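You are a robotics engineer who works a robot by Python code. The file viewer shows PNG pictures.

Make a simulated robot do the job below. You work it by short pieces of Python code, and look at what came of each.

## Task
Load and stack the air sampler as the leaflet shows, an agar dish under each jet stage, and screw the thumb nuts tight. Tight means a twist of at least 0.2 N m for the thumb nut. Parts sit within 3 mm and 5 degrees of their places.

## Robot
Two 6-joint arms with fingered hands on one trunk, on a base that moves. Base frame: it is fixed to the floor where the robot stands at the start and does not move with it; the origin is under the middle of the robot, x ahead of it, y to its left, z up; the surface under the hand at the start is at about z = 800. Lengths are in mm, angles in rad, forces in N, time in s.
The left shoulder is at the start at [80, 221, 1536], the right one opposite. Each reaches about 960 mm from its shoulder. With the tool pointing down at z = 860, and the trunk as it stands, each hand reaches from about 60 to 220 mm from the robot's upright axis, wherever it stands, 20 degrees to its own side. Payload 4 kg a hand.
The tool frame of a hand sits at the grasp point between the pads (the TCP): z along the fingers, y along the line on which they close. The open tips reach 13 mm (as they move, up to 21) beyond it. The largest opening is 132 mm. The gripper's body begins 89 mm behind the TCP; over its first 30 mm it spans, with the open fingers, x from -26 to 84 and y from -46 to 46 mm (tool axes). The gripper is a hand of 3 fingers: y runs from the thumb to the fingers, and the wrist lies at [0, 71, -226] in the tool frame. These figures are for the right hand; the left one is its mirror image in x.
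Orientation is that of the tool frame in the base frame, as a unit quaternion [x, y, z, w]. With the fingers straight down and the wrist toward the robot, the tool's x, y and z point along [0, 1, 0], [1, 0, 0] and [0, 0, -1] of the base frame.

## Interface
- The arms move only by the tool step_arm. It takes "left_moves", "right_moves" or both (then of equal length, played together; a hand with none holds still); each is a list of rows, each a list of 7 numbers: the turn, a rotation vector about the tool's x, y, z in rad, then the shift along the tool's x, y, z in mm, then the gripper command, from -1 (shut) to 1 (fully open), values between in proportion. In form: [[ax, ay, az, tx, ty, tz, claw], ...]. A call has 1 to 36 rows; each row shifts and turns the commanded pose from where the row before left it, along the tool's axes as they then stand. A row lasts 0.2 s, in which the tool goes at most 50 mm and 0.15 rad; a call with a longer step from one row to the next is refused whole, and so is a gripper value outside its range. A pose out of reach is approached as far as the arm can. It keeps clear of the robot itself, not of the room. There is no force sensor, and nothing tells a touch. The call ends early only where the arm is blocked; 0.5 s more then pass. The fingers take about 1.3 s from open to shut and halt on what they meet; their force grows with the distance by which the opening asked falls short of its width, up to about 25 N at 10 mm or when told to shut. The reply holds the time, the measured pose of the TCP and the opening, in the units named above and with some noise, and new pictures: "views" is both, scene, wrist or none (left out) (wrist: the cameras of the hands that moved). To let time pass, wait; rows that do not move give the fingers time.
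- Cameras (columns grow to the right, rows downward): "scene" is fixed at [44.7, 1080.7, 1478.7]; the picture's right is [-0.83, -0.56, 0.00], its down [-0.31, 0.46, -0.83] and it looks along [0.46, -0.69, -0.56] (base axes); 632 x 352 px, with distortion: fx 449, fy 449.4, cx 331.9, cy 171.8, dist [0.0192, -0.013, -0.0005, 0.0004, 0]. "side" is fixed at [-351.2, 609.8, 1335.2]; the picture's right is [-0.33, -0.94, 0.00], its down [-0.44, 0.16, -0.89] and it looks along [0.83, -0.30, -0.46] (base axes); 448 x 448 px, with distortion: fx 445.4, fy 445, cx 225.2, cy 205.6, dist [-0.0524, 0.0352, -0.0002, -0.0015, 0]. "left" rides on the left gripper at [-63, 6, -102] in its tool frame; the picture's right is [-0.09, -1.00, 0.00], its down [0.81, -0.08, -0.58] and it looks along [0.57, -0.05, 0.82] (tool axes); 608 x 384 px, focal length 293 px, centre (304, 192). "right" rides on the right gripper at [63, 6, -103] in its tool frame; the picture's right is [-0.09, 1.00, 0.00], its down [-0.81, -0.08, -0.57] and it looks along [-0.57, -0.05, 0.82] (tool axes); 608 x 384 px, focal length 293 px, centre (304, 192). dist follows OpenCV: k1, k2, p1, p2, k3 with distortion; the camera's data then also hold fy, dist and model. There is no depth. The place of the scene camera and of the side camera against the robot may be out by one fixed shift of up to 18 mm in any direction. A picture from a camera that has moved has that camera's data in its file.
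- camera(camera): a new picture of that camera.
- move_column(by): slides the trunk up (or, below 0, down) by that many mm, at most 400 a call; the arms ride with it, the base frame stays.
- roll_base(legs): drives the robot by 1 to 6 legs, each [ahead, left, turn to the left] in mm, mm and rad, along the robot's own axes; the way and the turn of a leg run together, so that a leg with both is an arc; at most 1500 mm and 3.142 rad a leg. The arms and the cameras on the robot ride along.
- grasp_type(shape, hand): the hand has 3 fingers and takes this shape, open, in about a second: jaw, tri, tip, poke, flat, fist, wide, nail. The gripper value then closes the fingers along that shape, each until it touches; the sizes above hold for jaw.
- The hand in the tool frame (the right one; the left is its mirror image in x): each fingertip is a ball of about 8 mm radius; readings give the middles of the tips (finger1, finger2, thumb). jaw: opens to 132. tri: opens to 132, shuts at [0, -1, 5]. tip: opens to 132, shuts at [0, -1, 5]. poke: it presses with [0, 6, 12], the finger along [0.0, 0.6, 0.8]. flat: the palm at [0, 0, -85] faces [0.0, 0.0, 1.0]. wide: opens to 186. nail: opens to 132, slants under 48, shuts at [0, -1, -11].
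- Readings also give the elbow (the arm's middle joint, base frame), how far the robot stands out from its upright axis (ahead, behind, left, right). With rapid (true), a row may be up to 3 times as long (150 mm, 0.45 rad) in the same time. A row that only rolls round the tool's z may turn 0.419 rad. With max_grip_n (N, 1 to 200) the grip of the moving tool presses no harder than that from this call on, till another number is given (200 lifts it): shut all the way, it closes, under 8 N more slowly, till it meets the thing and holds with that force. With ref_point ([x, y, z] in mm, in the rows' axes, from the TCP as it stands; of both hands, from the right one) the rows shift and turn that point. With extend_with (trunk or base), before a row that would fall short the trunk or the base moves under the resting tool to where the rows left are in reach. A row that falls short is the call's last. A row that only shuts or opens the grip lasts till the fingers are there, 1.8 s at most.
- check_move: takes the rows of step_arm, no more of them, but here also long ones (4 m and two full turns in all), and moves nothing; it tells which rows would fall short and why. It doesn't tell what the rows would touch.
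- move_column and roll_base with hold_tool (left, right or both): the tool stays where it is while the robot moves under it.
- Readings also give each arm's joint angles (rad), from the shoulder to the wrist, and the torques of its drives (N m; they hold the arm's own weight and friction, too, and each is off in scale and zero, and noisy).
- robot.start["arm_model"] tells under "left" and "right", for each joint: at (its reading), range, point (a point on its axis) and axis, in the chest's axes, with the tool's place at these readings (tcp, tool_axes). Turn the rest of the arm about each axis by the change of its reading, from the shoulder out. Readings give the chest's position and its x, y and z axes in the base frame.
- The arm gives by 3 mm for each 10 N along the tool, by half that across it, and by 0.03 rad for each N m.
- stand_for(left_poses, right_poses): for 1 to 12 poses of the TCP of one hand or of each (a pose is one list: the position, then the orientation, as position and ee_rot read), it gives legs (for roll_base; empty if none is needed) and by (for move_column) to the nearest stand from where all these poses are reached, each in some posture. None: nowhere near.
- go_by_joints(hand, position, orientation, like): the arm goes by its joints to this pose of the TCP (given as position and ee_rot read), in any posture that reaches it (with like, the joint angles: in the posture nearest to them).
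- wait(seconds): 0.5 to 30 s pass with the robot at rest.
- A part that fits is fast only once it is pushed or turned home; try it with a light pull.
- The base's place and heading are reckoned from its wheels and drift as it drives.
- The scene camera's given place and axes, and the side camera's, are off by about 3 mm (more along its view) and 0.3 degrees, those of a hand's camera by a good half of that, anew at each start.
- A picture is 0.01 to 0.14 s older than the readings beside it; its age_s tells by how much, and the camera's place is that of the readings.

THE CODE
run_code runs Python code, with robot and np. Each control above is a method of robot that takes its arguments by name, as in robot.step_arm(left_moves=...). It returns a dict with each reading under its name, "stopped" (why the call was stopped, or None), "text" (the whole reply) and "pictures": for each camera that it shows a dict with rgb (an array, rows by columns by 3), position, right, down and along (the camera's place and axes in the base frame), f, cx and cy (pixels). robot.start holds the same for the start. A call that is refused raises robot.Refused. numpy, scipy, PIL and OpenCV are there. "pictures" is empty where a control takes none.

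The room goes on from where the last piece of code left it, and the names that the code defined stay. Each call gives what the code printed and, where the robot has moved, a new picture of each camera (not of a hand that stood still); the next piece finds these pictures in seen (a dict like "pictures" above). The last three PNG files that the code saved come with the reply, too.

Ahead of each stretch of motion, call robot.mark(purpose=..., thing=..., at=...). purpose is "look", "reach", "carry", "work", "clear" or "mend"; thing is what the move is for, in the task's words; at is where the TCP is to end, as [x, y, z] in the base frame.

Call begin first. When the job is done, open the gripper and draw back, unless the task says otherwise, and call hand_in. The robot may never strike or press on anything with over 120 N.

Request:
begin()

```text
The code runs in /workdir/runs/start0.
time: 0.0
left_position: [315.4, 716.1, 1002.6]
left_ee_rot: [0.707, 0.707, -0.001, 0.0]
left_width: 131.6
left_shape: jaw
left_fingertips: [[-12.3, 73.5, 5.4], [11.9, 74.5, 5.8], [0.7, -74.2, 3.6]]
left_joint angles: [1.021, 0.571, 0.0, 1.08, -0.637, -1.976, -1.182]
left_joint torques: [-0.74, 16.6, 0.45, 9.1, -0.26, -0.28, -0.08]
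left_elbow: [202.9, 421.6, 1240.4]
right_position: [601.1, 18.7, 986.7]
right_ee_rot: [0.707, 0.707, -0.001, 0.0]
right_width: 132.0
right_shape: jaw
right_fingertips: [[11.9, 73.9, 5.1], [-12.2, 73.7, 4.9], [0.1, -74.8, 3.8]]
right_joint angles: [-0.384, 0.848, 0.0, 0.527, 0.271, -2.021, 0.421]
right_joint torques: [0.16, 23.62, 1.24, 6.27, 0.24, -0.64, 0.18]
right_elbow: [363.7, -106.6, 1316.8]
trunk travel left (down, up): [-789.0, 51.0]
robot x, y, heading: [1.2, 3.4, -0.003]
stands out: [736.0, 290.0, 769.0, 311.0]
chest position: [4.0, 2.9, 1535.7]
chest axes: [[1.0, 0.0, -0.0028], [0.0, 1.0, -0.002], [0.0028, 0.002, 1.0]]
at 0 s; pictures: scene, right, left, side
```

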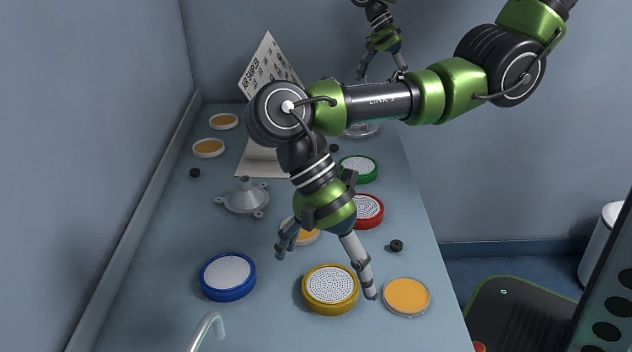

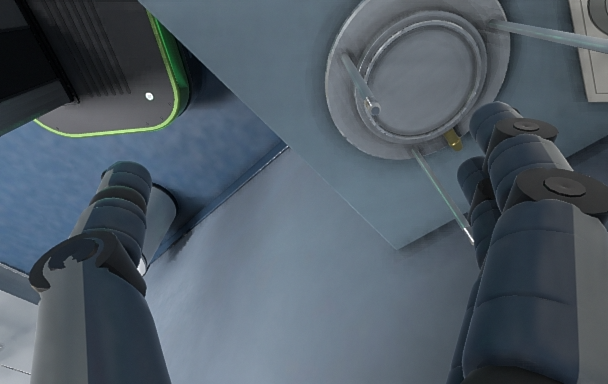

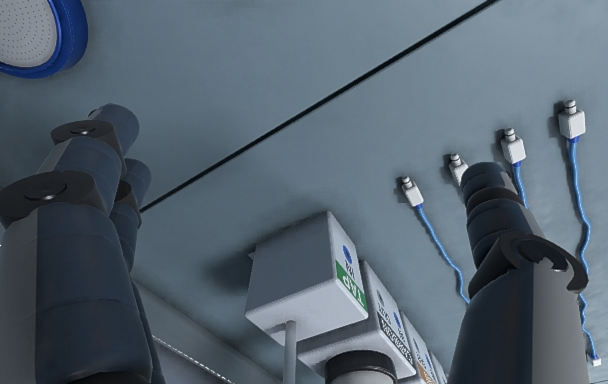

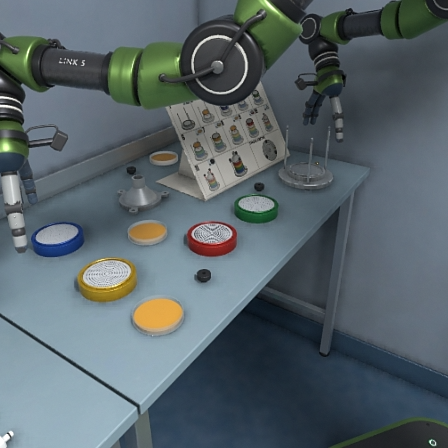

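```python
from PIL import Image
import json
print(robot.start.keys())
print(robot.start['text'])
P=robot.start['pictures']
for k,v in P.items():
    print(k,{a:(b if a!='rgb' else b.shape) for a,b in v.items()})
print(robot.start['arm_model'])
def save(rgb,name,box=None,s=3):
    im=Image.fromarray(np.asarray(rgb).astype(np.uint8))
    if box: im=im.crop(box)
    im=im.resize((int(im.width*s),int(im.height*s)),Image.LANCZOS); im.save(name)
save(P['side']['rgb'],'a.png',(150,70,300,210),7)
save(P['side']['rgb'],'b.png',(0,100,400,360),3.5)
save(P['scene']['rgb'],'c.png',(160,0,480,352),3.5)
```

```text
dict_keys(['stopped', 'text', 'time', 'left_position', 'left_ee_rot', 'left_width', 'left_shape', 'left_fingertips', 'left_joint angles', 'left_joint torques', 'left_elbow', 'right_position', 'right_ee_rot', 'right_width', 'right_shape', 'right_fingertips', 'right_joint angles', 'right_joint torques', 'right_elbow', 'trunk travel left (down, up)', 'robot x, y, heading', 'stands out', 'chest position', 'chest axes', 'pictures', 'arm_model'])
time: 0.0
left_position: [315.4, 716.1, 1002.6]
left_ee_rot: [0.707, 0.707, -0.001, 0.0]
left_width: 131.6
left_shape: jaw
left_fingertips: [[-12.3, 73.5, 5.4], [11.9, 74.5, 5.8], [0.7, -74.2, 3.6]]
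left_joint angles: [1.021, 0.571, 0.0, 1.08, -0.637, -1.976, -1.182]
left_joint torques: [-0.74, 16.6, 0.45, 9.1, -0.26, -0.28, -0.08]
left_elbow: [202.9, 421.6, 1240.4]
right_position: [601.1, 18.7, 986.7]
right_ee_rot: [0.707, 0.707, -0.001, 0.0]
right_width: 132.0
right_shape: jaw
right_fingertips: [[11.9, 73.9, 5.1], [-12.2, 73.7, 4.9], [0.1, -74.8, 3.8]]
right_joint angles: [-0.384, 0.848, 0.0, 0.527, 0.271, -2.021, 0.421]
right_joint torques: [0.16, 23.62, 1.24, 6.27, 0.24, -0.64, 0.18]
right_elbow: [363.7, -106.6, 1316.8]
trunk travel left (down, up): [-789.0, 51.0]
robot x, y, heading: [1.2, 3.4, -0.003]
stands out: [736.0, 290.0, 769.0, 311.0]
chest position: [4.0, 2.9, 1535.7]
chest axes: [[1.0, 0.0, -0.0028], [0.0, 1.0, -0.002], [0.0028, 0.002, 1.0]]
scene {'position': array([  44.7, 1080.7, 1478.7]), 'right': array([-0.8288, -0.5596,  0.    ]), 'down': array([-0.3114,  0.4613, -0.8308]), 'along': array([ 0.4649, -0.6886, -0.5565]), 'f': 449.0, 'cx': 331.9, 'cy': 171.8, 'fy': 449.4, 'dist': array([ 0.0192, -0.013 , -0.0005,  0.0004,  0.    ]), 'model': 'radial', 'age_s': 0.08, 'rgb': (352, 632, 3)}
right {'position': array([ 605.1,   81.4, 1088. ]), 'right': array([ 0.9957, -0.0931, -0.0011]), 'down': array([-0.0756, -0.8141,  0.5757]), 'along': array([-0.0544, -0.5732, -0.8176]), 'f': 292.7, 'cx': 304.0, 'cy': 192.0, 'age_s': 0.085, 'rgb': (384, 608, 3)}
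left {'position': array([ 321.1,  654. , 1105.4]), 'right': array([-9.958e-01, -9.240e-02,  7.000e-04]), 'down': array([-0.0751,  0.8151,  0.5743]), 'along': array([-0.0537,  0.5718, -0.8187]), 'f': 292.7, 'cx': 304.0, 'cy': 192.0, 'age_s': 0.087, 'rgb': (384, 608, 3)}
side {'position': array([-351.2,  609.8, 1335.2]), 'right': array([-0.3347, -0.9423,  0.    ]), 'down': array([-0.4369,  0.1552, -0.886 ]), 'along': array([ 0.8349, -0.2966, -0.4636]), 'f': 445.4, 'cx': 225.2, 'cy': 205.6, 'fy': 445.0, 'dist': array([-0.0524,  0.0352, -0.0002, -0.0015,  0.    ]), 'model': 'radial', 'age_s': 0.071, 'rgb': (448, 448, 3)}
{'left': {'at': [1.02102, 0.5709, 0.0, 1.07966, -0.63757, -1.97641, -1.18089], 'range': [[-1.8675, 1.8675], [-1.15192, 2.16421], [0.0, 0.0], [0.03491, 2.56563], [-2.86234, 2.86234], [-2.00713, 2.00713], [-3.00197, 3.00197]], 'point': [[75.4, 217.5, 104.4], [75.7, 217.7, 0.8], [107.7, 269.8, -93.7], [199.1, 418.3, -293.5], [257.7, 514.0, -322.2], [378.8, 711.6, -302.9], [334.0, 711.8, -356.8]], 'axis': [[-0.0028, -0.002, 1.0], [0.8527, -0.5224, 0.0013], [0.0, 0.0, 0.0], [0.8527, -0.5224, 0.0013], [-0.5205, -0.8498, -0.0828], [0.7116, -0.3781, -0.5922], [0.639, -0.0021, 0.7692]], 'slides': [False, False, False, False, False, False, False], 'tcp': [309.2, 712.3, -528.9], 'tool_axes': [[-0.0003, 1.0, 0.003], [1.0, 0.0003, 0.0049], [0.0049, 0.003, -1.0]]}, 'right': {'at': [-0.3838, 0.84893, 0.0, 0.52744, 0.27088, -2.02109, 0.4201], 'range': [[-1.8675, 1.8675], [-1.15192, 2.16421], [0.0, 0.0], [0.03491, 2.56563], [-2.86234, 2.86234], [-2.00713, 2.00713], [-3.00197, 3.00197]], 'point': [[75.4, -224.1, 103.5], [75.7, -223.9, -0.1], [154.2, -192.2, -74.1], [360.5, -108.7, -218.4], [453.5, -71.1, -276.4], [665.2, 14.5, -320.6], [620.4, 14.6, -374.4]], 'axis': [[0.0028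, 0.002, -1.0], [0.3745, -0.9272, -0.0008], [0.0, 0.0, 0.0], [0.3745, -0.9272, -0.0008], [0.9103, 0.3679, -0.1899], [0.3137, -0.9122, -0.2635], [-0.6394, 0.0022, -0.7688]], 'slides': [False, False, False, False, False, False, False], 'tcp': [595.4, 15.1, -546.5], 'tool_axes': [[-0.0001, 1.0, 0.0029], [1.0, 0.0001, 0.0044], [0.0044, 0.0029, -1.0]]}}
at 0 s; pictures: a.png, b.png, c.png
```

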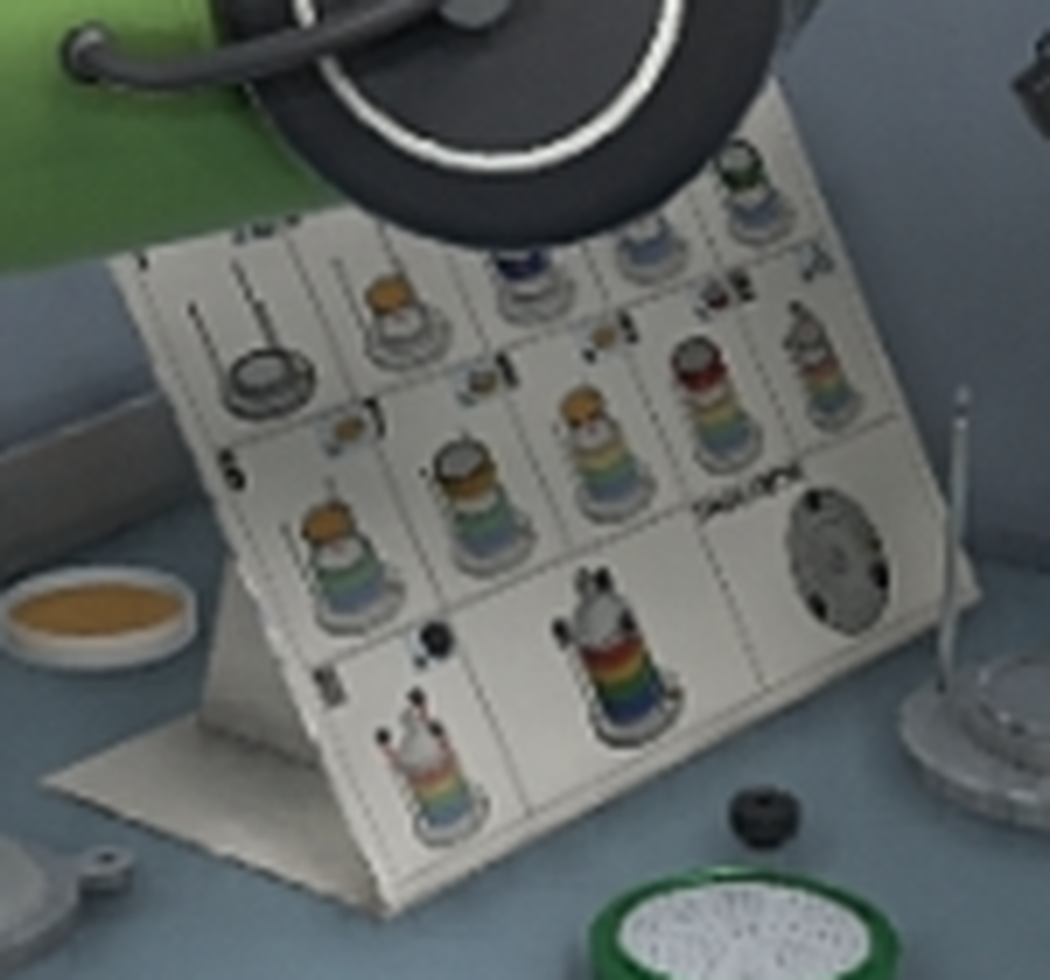

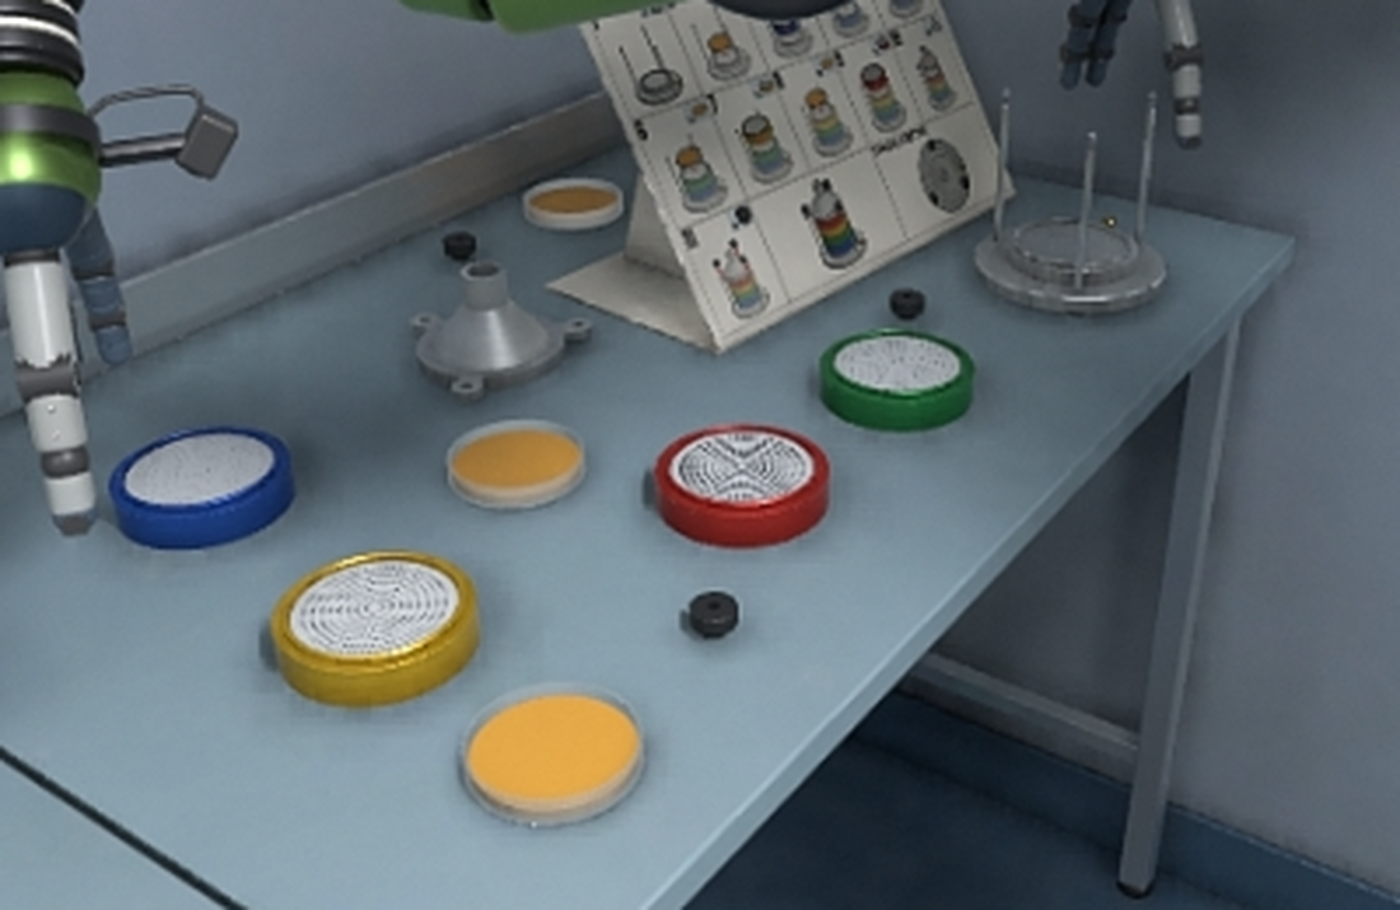

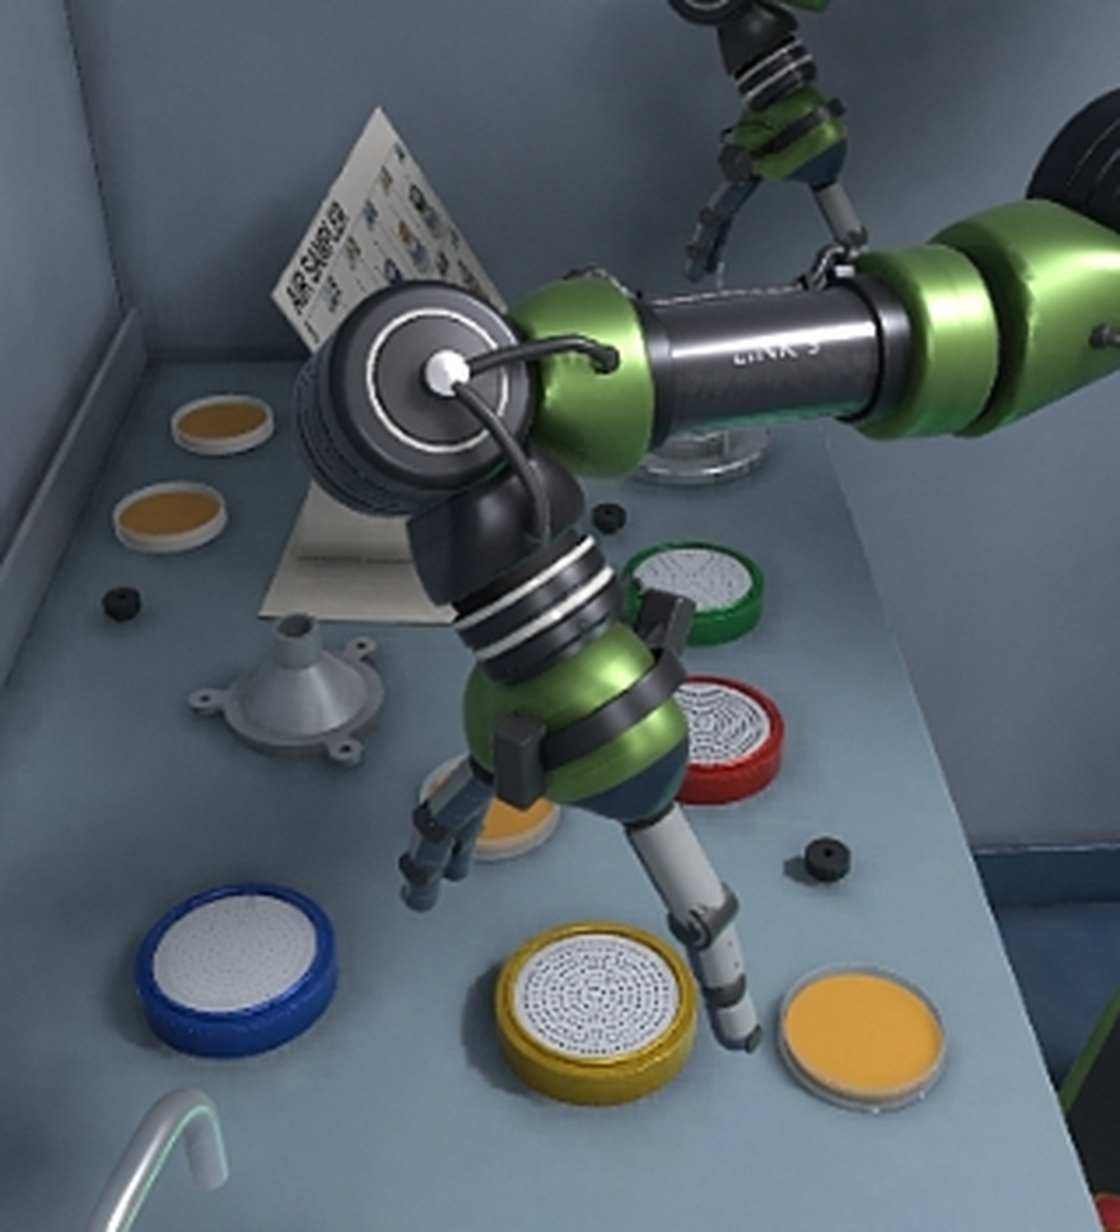

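```python
import cv2
from scipy.spatial.transform import Rotation as Rot
from scipy.optimize import least_squares
def Kof(c):
    return np.array([[c['f'],0,c['cx']],[0,c.get('fy',c['f']),c['cy']],[0,0,1.]]), np.array(c.get('dist',np.zeros(5)),float)
def Rof(c): return np.array([c['right'],c['down'],c['along']],float)
def ray(c,uv):
    K,d=Kof(c)
    n=cv2.undistortPoints(np.array(uv,float).reshape(-1,1,2),K,d).reshape(-1,2)
    r=np.c_[n,np.ones(len(n))]@Rof(c)
    r/=np.linalg.norm(r,axis=1)[:,None]
    return r[0] if np.ndim(uv)==1 else r
def onz(c,uv,z):
    r=ray(c,uv); p=np.array(c['position'])
    t=(z-p[2])/r[...,2]
    return p+r*np.asarray(t)[...,None]
def proj(c,X):
    K,d=Kof(c); X=np.array(X,float)
    Y=(X.reshape(-1,3)-c['position'])@Rof(c).T
    uv,_=cv2.projectPoints(Y,np.zeros(3),np.zeros(3),K,d)
    uv=uv.reshape(-1,2)
    return uv[0] if X.ndim==1 else uv
def tri(obs):
    A=np.zeros((3,3));b=np.zeros(3)
    for c,uv in obs:
        r=ray(c,uv);M=np.eye(3)-np.outer(r,r);A+=M;b+=M@c['position']
    X=np.linalg.solve(A,b)
    return X,[np.round(proj(c,X)-uv,1) for c,uv in obs]
def grab(name,n=8):
    ims=[]
    for i in range(n):
        c=robot.camera(camera=name)['pictures'][name]; ims.append(c['rgb'].astype(float))
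    c=dict(c); c['rgb']=np.mean(ims,0); return c
def zoom(c,name,box=None,s=4,grid=10,pts=None,gain=1.0,curves=None):
    rgb=np.clip(np.asarray(c['rgb'],float)*gain,0,255).astype(np.uint8)
    H,W=rgb.shape[:2]
    if box is None: box=(0,0,W,H)
    x0,y0,x1,y1=[int(round(v)) for v in box]
    M=np.array([[s,0,(0.5-x0)*s-0.5],[0,s,(0.5-y0)*s-0.5]],float)
    im=cv2.warpAffine(rgb,M,(int((x1-x0)*s),int((y1-y0)*s)),flags=cv2.INTER_CUBIC)
    f=lambda u,v:(int(round((u+0.5-x0)*s-0.5)),int(round((v+0.5-y0)*s-0.5)))
    if grid:
        for u in range((x0//grid+1)*grid,x1,grid):
            a=f(u,y0)[0]; cv2.line(im,(a,0),(a,8),(255,255,0),1); cv2.putText(im,str(u),(a-12,20),0,0.4,(255,255,0),1)
        for v in range((y0//grid+1)*grid,y1,grid):
            a=f(x0,v)[1]; cv2.line(im,(0,a),(8,a),(255,255,0),1); cv2.putText(im,str(v),(10,a+4),0,0.4,(255,255,0),1)
    if pts is not None:
        for u,v in np.array(pts).reshape(-1,2):
            cv2.drawMarker(im,f(u,v),(255,0,255),cv2.MARKER_CROSS,9,1)
    if curves is not None:
        for cu in curves:
            for u,v in cu:
                if abs(u)<5000 and abs(v)<5000: cv2.circle(im,f(u,v),1,(255,0,255),-1)
    Image.fromarray(im).save(name)
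SC=grab('scene');SD=grab('side');R0=grab('right');L0=grab('left')
zoom(SD,'a.png',(160,80,340,210),7,gain=1.3)
zoom(R0,'b.png',(300,0,608,260),4,20,gain=1.3)
zoom(SC,'c.png',(180,90,440,330),5,gain=1.2)
```

```text
at 0 s; pictures: a.png, b.png, c.png
```

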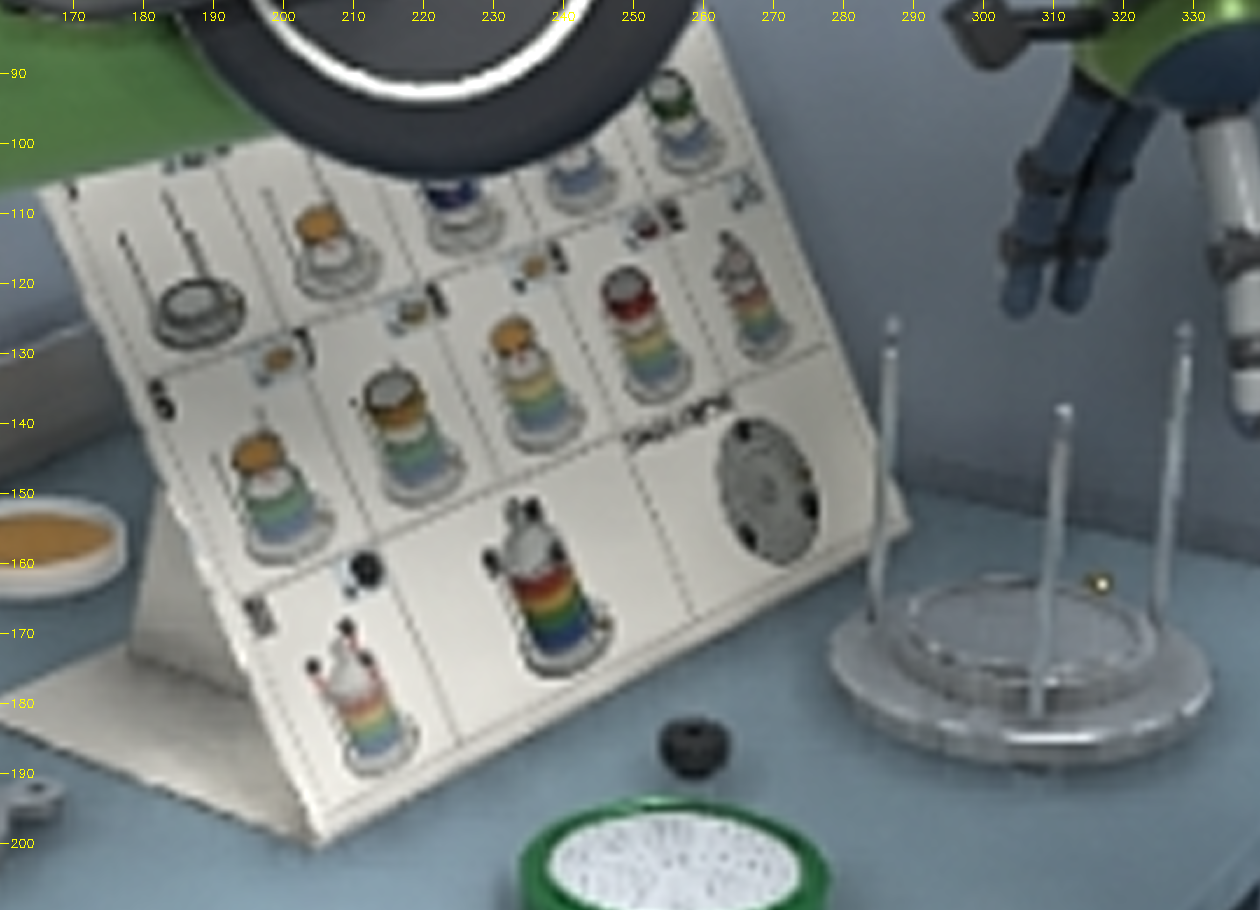

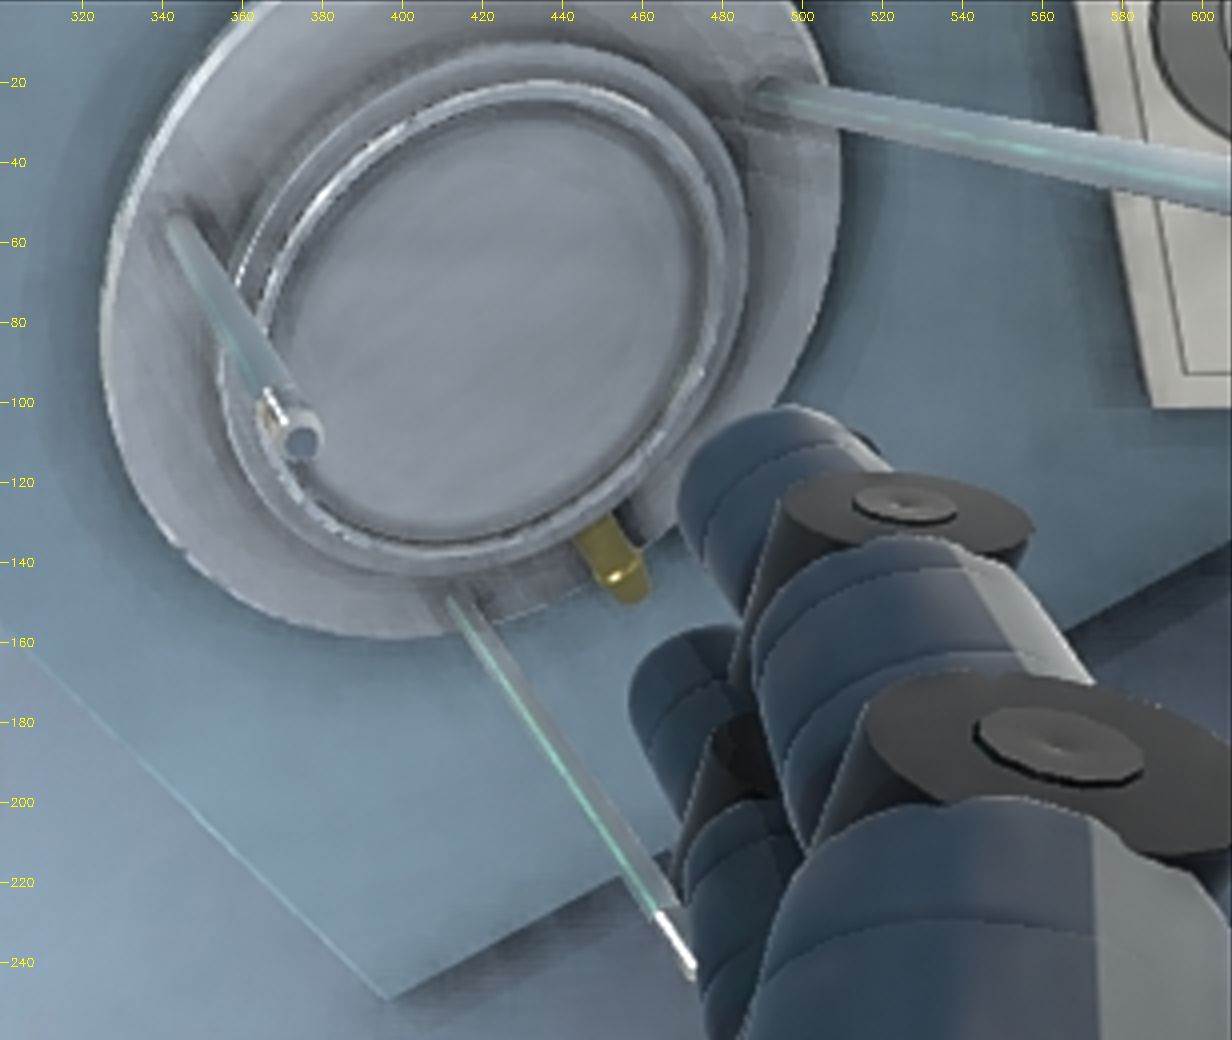

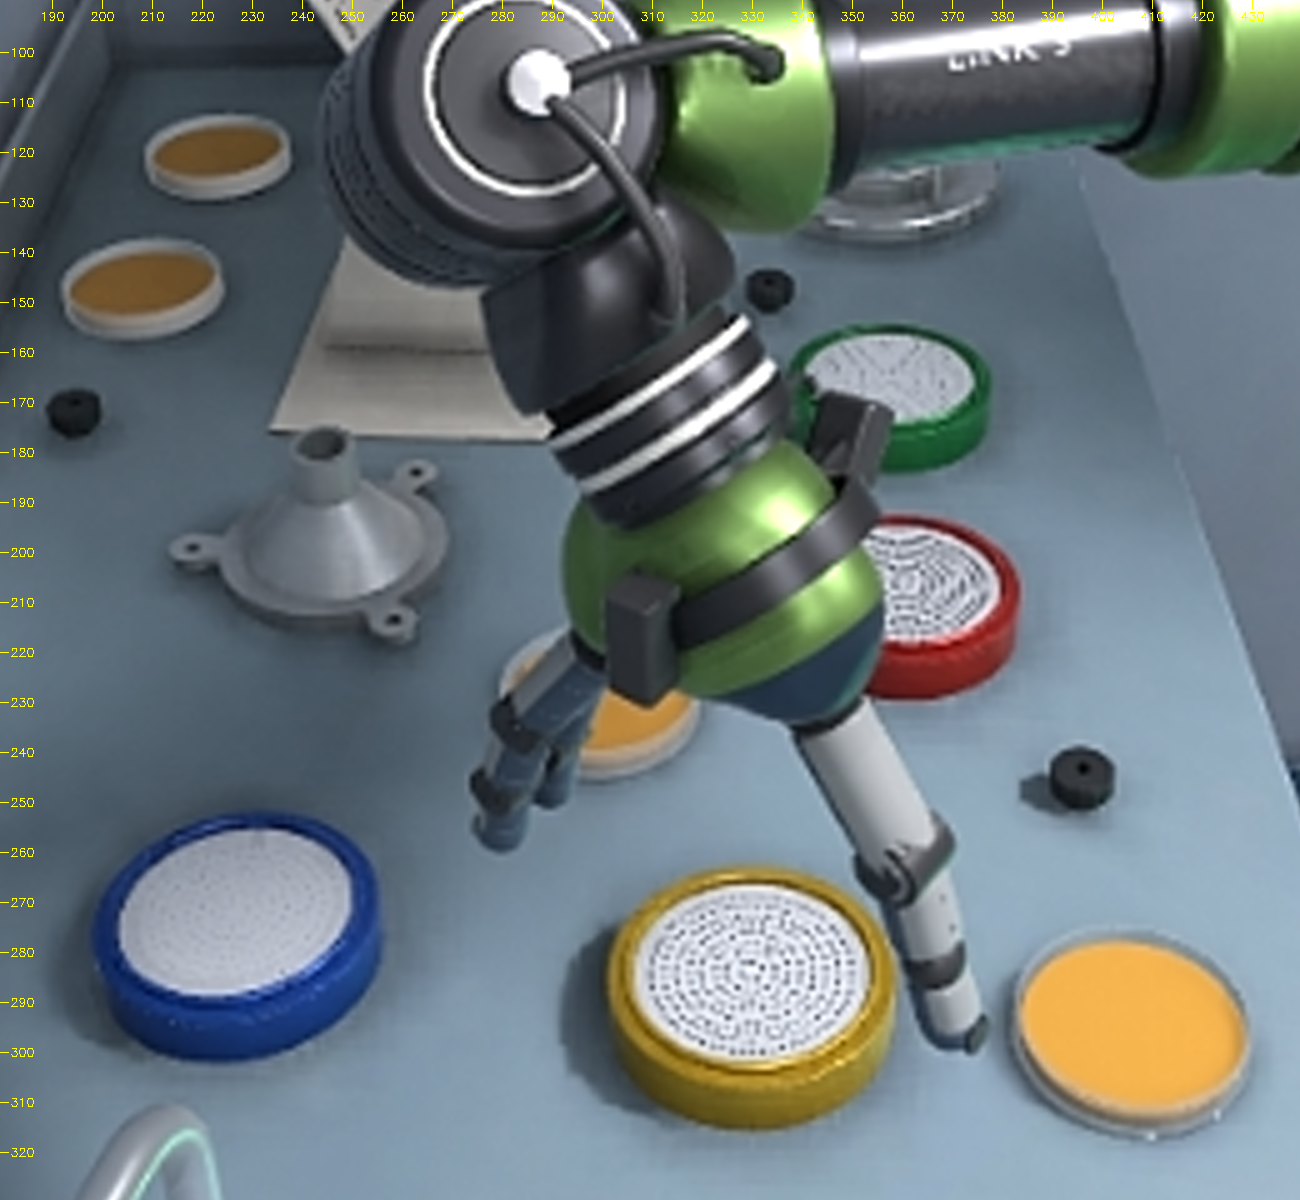

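```python
obs={'nutA':((203.7,273),(396,243.3)),'nutB':((258.6,184.5),(333.5,146)),'nutC':((130.8,168.3),(194.5,170)),
'conetop':((138,176.8),(243.7,178.7)),'yellow':((106.5,273),(330,283)),'blue':((57,234),(226.5,271.5)),'red':((211.7,232.8),(361,205.5)),'green':((256,203.2),(357,165)),
'dish1':((158,313),(406,294.5)),'dish3':((163.5,156.6),(208,146)),'lug1':((120.8,191.3),(218,199)),'lug2':((133,210),(258.5,213.8)),'lug3':((164.8,192.5),(263,184)),'leafcorner':((156,181.5),(233.5,175.7))}
for k,(a,b) in obs.items():
    X,e=tri([(SD,a),(SC,b)]);print(k,X.round(1),e)
print('dish2',onz(SD,(147.3,231.3),810),'dish4',onz(SC,(223,120),810), onz(SC,(208,146),810))
for k,(a,b) in {'rodtop near':((311.7,138),(375,109)),'rodfoot near':((307.6,181.5),(343.5,54)),'rodfoot left':((284.3,168),(490,22.5)),'rodfoot far':((324.8,168.5),(412,149)),'brass':((317,162.5),(455.5,145))}.items():
    X,e=tri([(SD,a),(R0,b)]);print(k,X.round(1),e)
print(onz(R0,(396.5,249),800),onz(SD,(369.5,168),800))
print('blue L',onz(L0,(25,30),826))
zoom(SD,'a.png',(20,150,220,350),6,gain=1.2)
zoom(L0,'b.png',(0,0,200,150),5,20,gain=1.2)
zoom(SC,'c.png',(0,0,632,352),2.2,50,gain=1.5)
```

```text
nutA [330.6 412.  816. ] [array([ 0.1, -0.1]), array([0. , 0.1])]
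nutB [667.3 150.3 818.3] [array([ 0. , -0.1]), array([0., 0.])]
nutC [899.7 463.8 819.9] [array([ 0.2, -0.4]), array([-0. ,  0.4])]
conetop [709.4 470.6 871.3] [array([0., 0.]), array([ 0. , -0.1])]
yellow [379.3 591.5 826.4] [array([ 0.2, -0.3]), array([0. , 0.3])]
blue [565.3 679.3 824.8] [array([ 0.1, -0.2]), array([-0. ,  0.2])]
red [452.  355.7 827.8] [array([ 0.2, -0.4]), array([0. , 0.3])]
green [553.6 206.9 825. ] [array([-0. ,  0.1]), array([ 0. , -0.1])]
dish1 [253.3 519.8 808.8] [array([-0.1,  0.2]), array([-0. , -0.3])]
dish3 [972.9 348.9 814.2] [array([ 0.1, -0.1]), array([0. , 0.1])]
lug1 [763.1 512.9 813.4] [array([ 0.1, -0.3]), array([-0. ,  0.3])]
lug2 [644.1 499.3 813. ] [array([ 0.1, -0.1]), array([0. , 0.1])]
lug3 [715.1 402.7 813.2] [array([ 0.1, -0.1]), array([0. , 0.1])]
leafcorner [817.1 406.4 802.2] [array([ 0. , -0.1]), array([0., 0.])]
dish2 [534.50149051 484.6703065  810.        ] dish4 [1062.55082652  201.28557878  810.        ] [979.20438843 343.81161131 810.        ]
rodtop near [632.5  23.7 948.4] [array([-2.3,  0.4]), array([-5.2, 11.7])]
rodfoot near [630.   26.5 824.2] [array([-2.4,  0.1]), array([-3.5,  8.2])]
rodfoot left [745.1  39.7 822.6] [array([-1.8, -0.5]), array([-5.9,  7.1])]
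rodfoot far [699.1 -70.  820.7] [array([-2.2,  0.6]), array([-2.7,  6.2])]
brass [739.6 -66.6 825.3] [array([-2.1,  0.4]), array([-3.3,  6.1])]
[ 705.28766828 -229.17279842  800.        ] [ 700.32051265 -240.9874274   800.        ]
blue L [551.32167896 705.28539571 826.        ]
at 0 s; pictures: a.png, b.png, c.png
```

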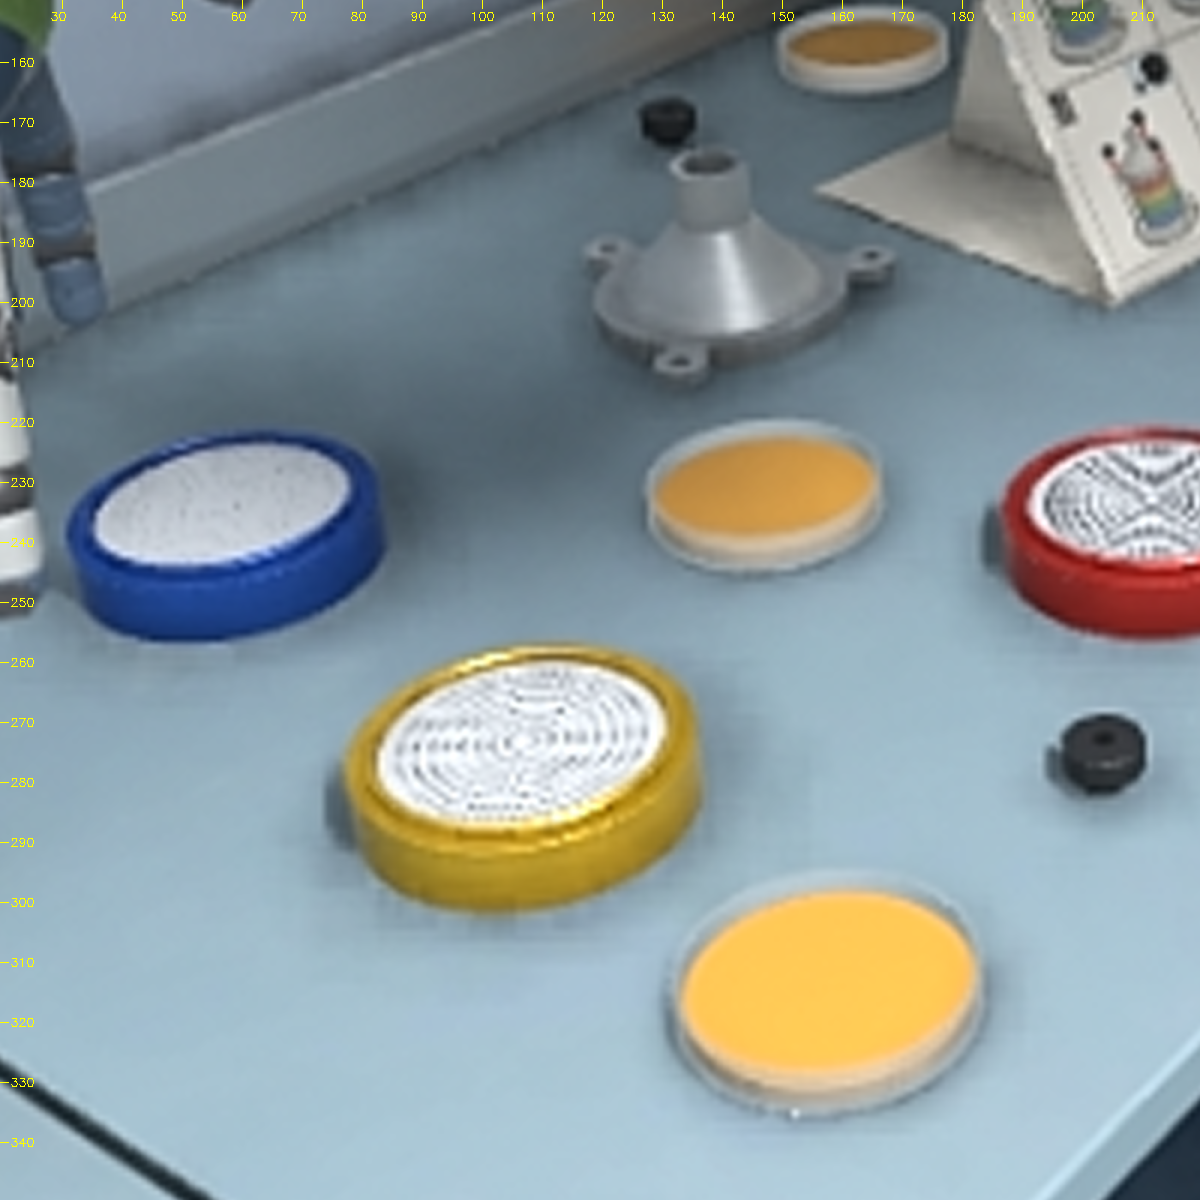

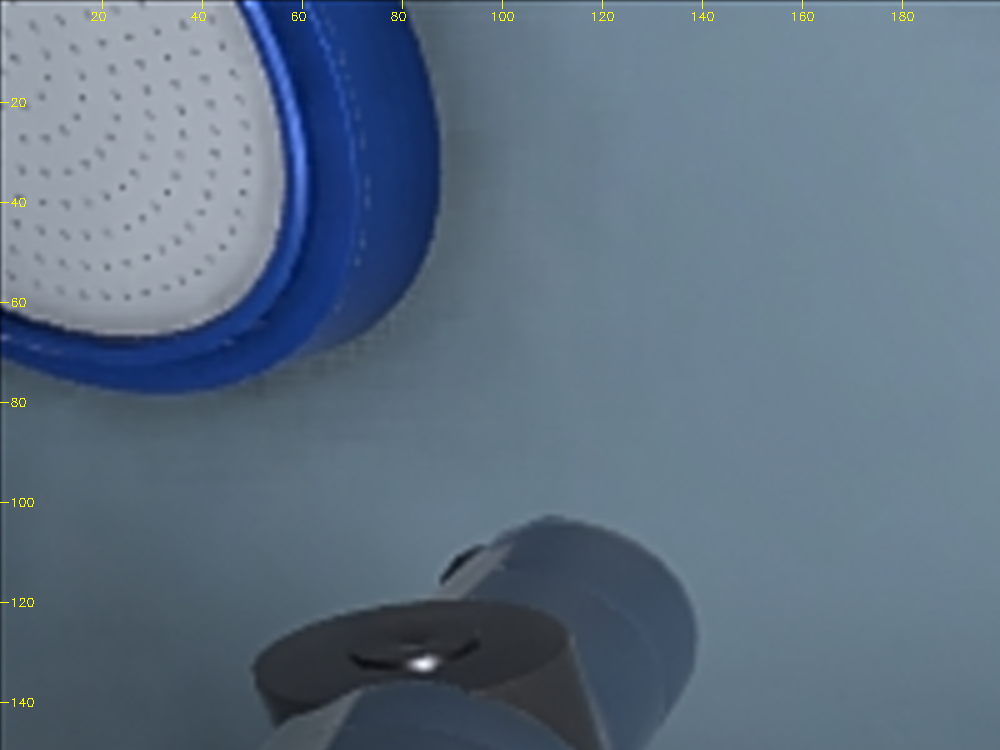

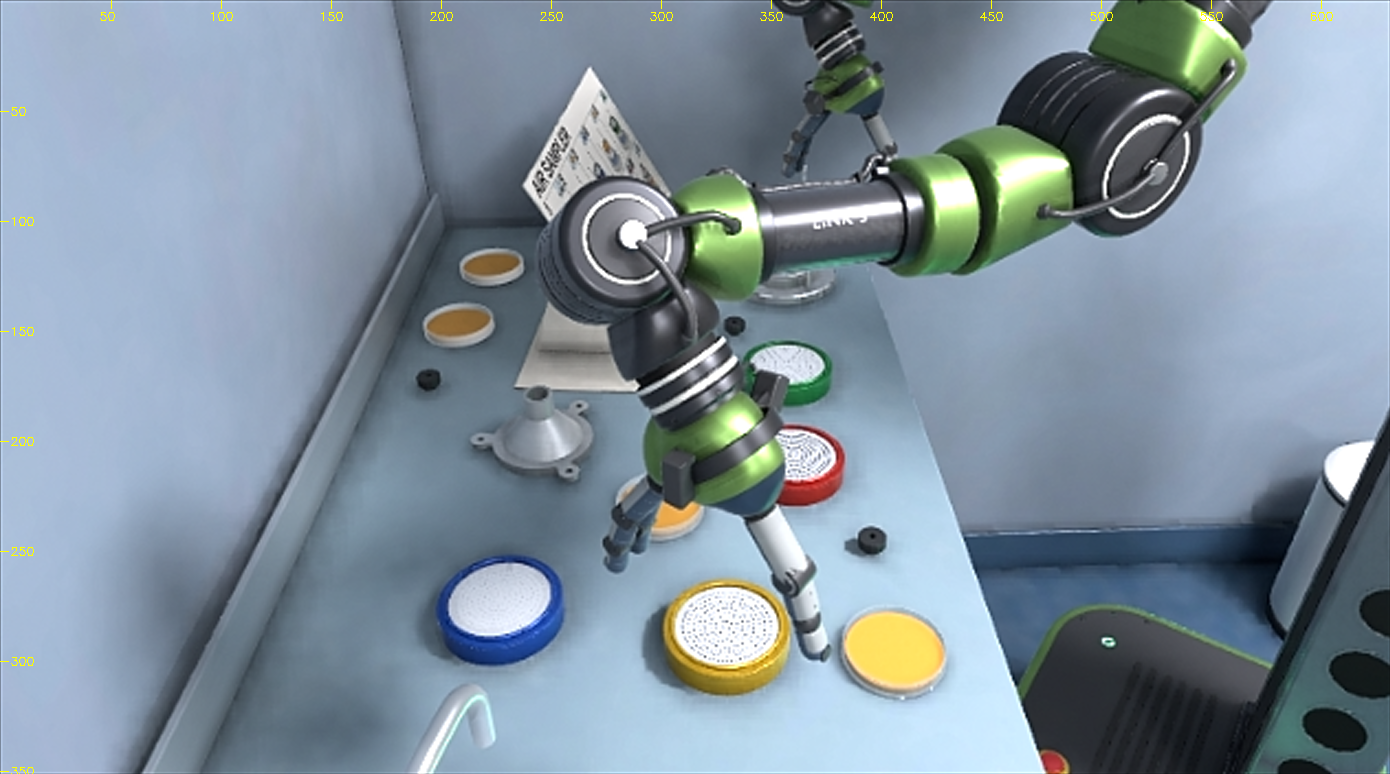

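```python
S=robot.start
def pose(r,h): return np.array(r[h+'_position'],float),Rot.from_quat(r[h+'_ee_rot']).as_matrix()
def tips(r,h):
    p,R=pose(r,h); return p+np.array(r[h+'_fingertips'])@R.T
tl=tips(S,'left');tr=tips(S,'right')
print(tl,tr)
zoom(SC,'a.png',(260,190,400,320),7,pts=proj(SC,tl))
zoom(SD,'b.png',(280,70,360,160),10,pts=proj(SD,tr))
zoom(SD,'c.png',(0,160,80,270),9,pts=proj(SD,tl))
for n,(c,uv) in {'corner':(SD,(369.5,168)),'front':(SD,(139,408)),'front2':(SC,(473,350)),'front3':(SC,(395,121)),'back1':(SC,(202,104)),'back2':(SC,(93,350)),'backSD':(SD,(30,208))}.items(): print(n,onz(c,uv,800).round())
for uv in [(203.5,200.3),(289.5,154),(156,181.5)]: print('leaf',onz(SD,uv,801).round())
print(tri([(SD,(260,83)),(SC,(268,30))]))
for uv in [(483,282),(500,275),(575,302),(462,322)]: print('base',onz(SC,uv,200).round(),onz(SC,uv,300).round())
print(onz(SD,(325,355),0),onz(SD,(355,190),780))
```

```text
[[388.89230088 703.79230088 997.11344795]
 [389.8917099  727.9917099  996.67780522]
 [241.19498159 716.79498159 999.10396749]] [[674.9927006   30.5927006  981.47865247]
 [674.7930078    6.4930078  981.71302262]
 [526.2946999   18.7946999  983.00566521]]
corner [ 700. -241.  800.]
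front [ 79. 584. 800.]
front2 [108. 558. 800.]
front3 [ 608. -121.  800.]
back1 [1226.  142.  800.]
back2 [644. 919. 800.]
backSD [769. 747. 800.]
leaf [659. 312. 801.]
leaf [889. -58. 801.]
leaf [819. 406. 801.]
(array([1033.23684643,  -11.20375019, 1029.80533119]), [array([ 1.6, -6.2]), array([-0.2,  6.6])])
base [ 231. -204.  200.] [ 216. -104.  300.]
base [ 189. -275.  200.] [ 178. -169.  300.]
base [ -69. -296.  200.] [ -60. -188.  300.]
base [232.  12. 200.] [217.  96. 300.]
[ 717.48062053 -189.65200423    0.        ] [ 614.63195709 -132.64637614  780.        ]
at 0 s; pictures: a.png, b.png, c.png
```

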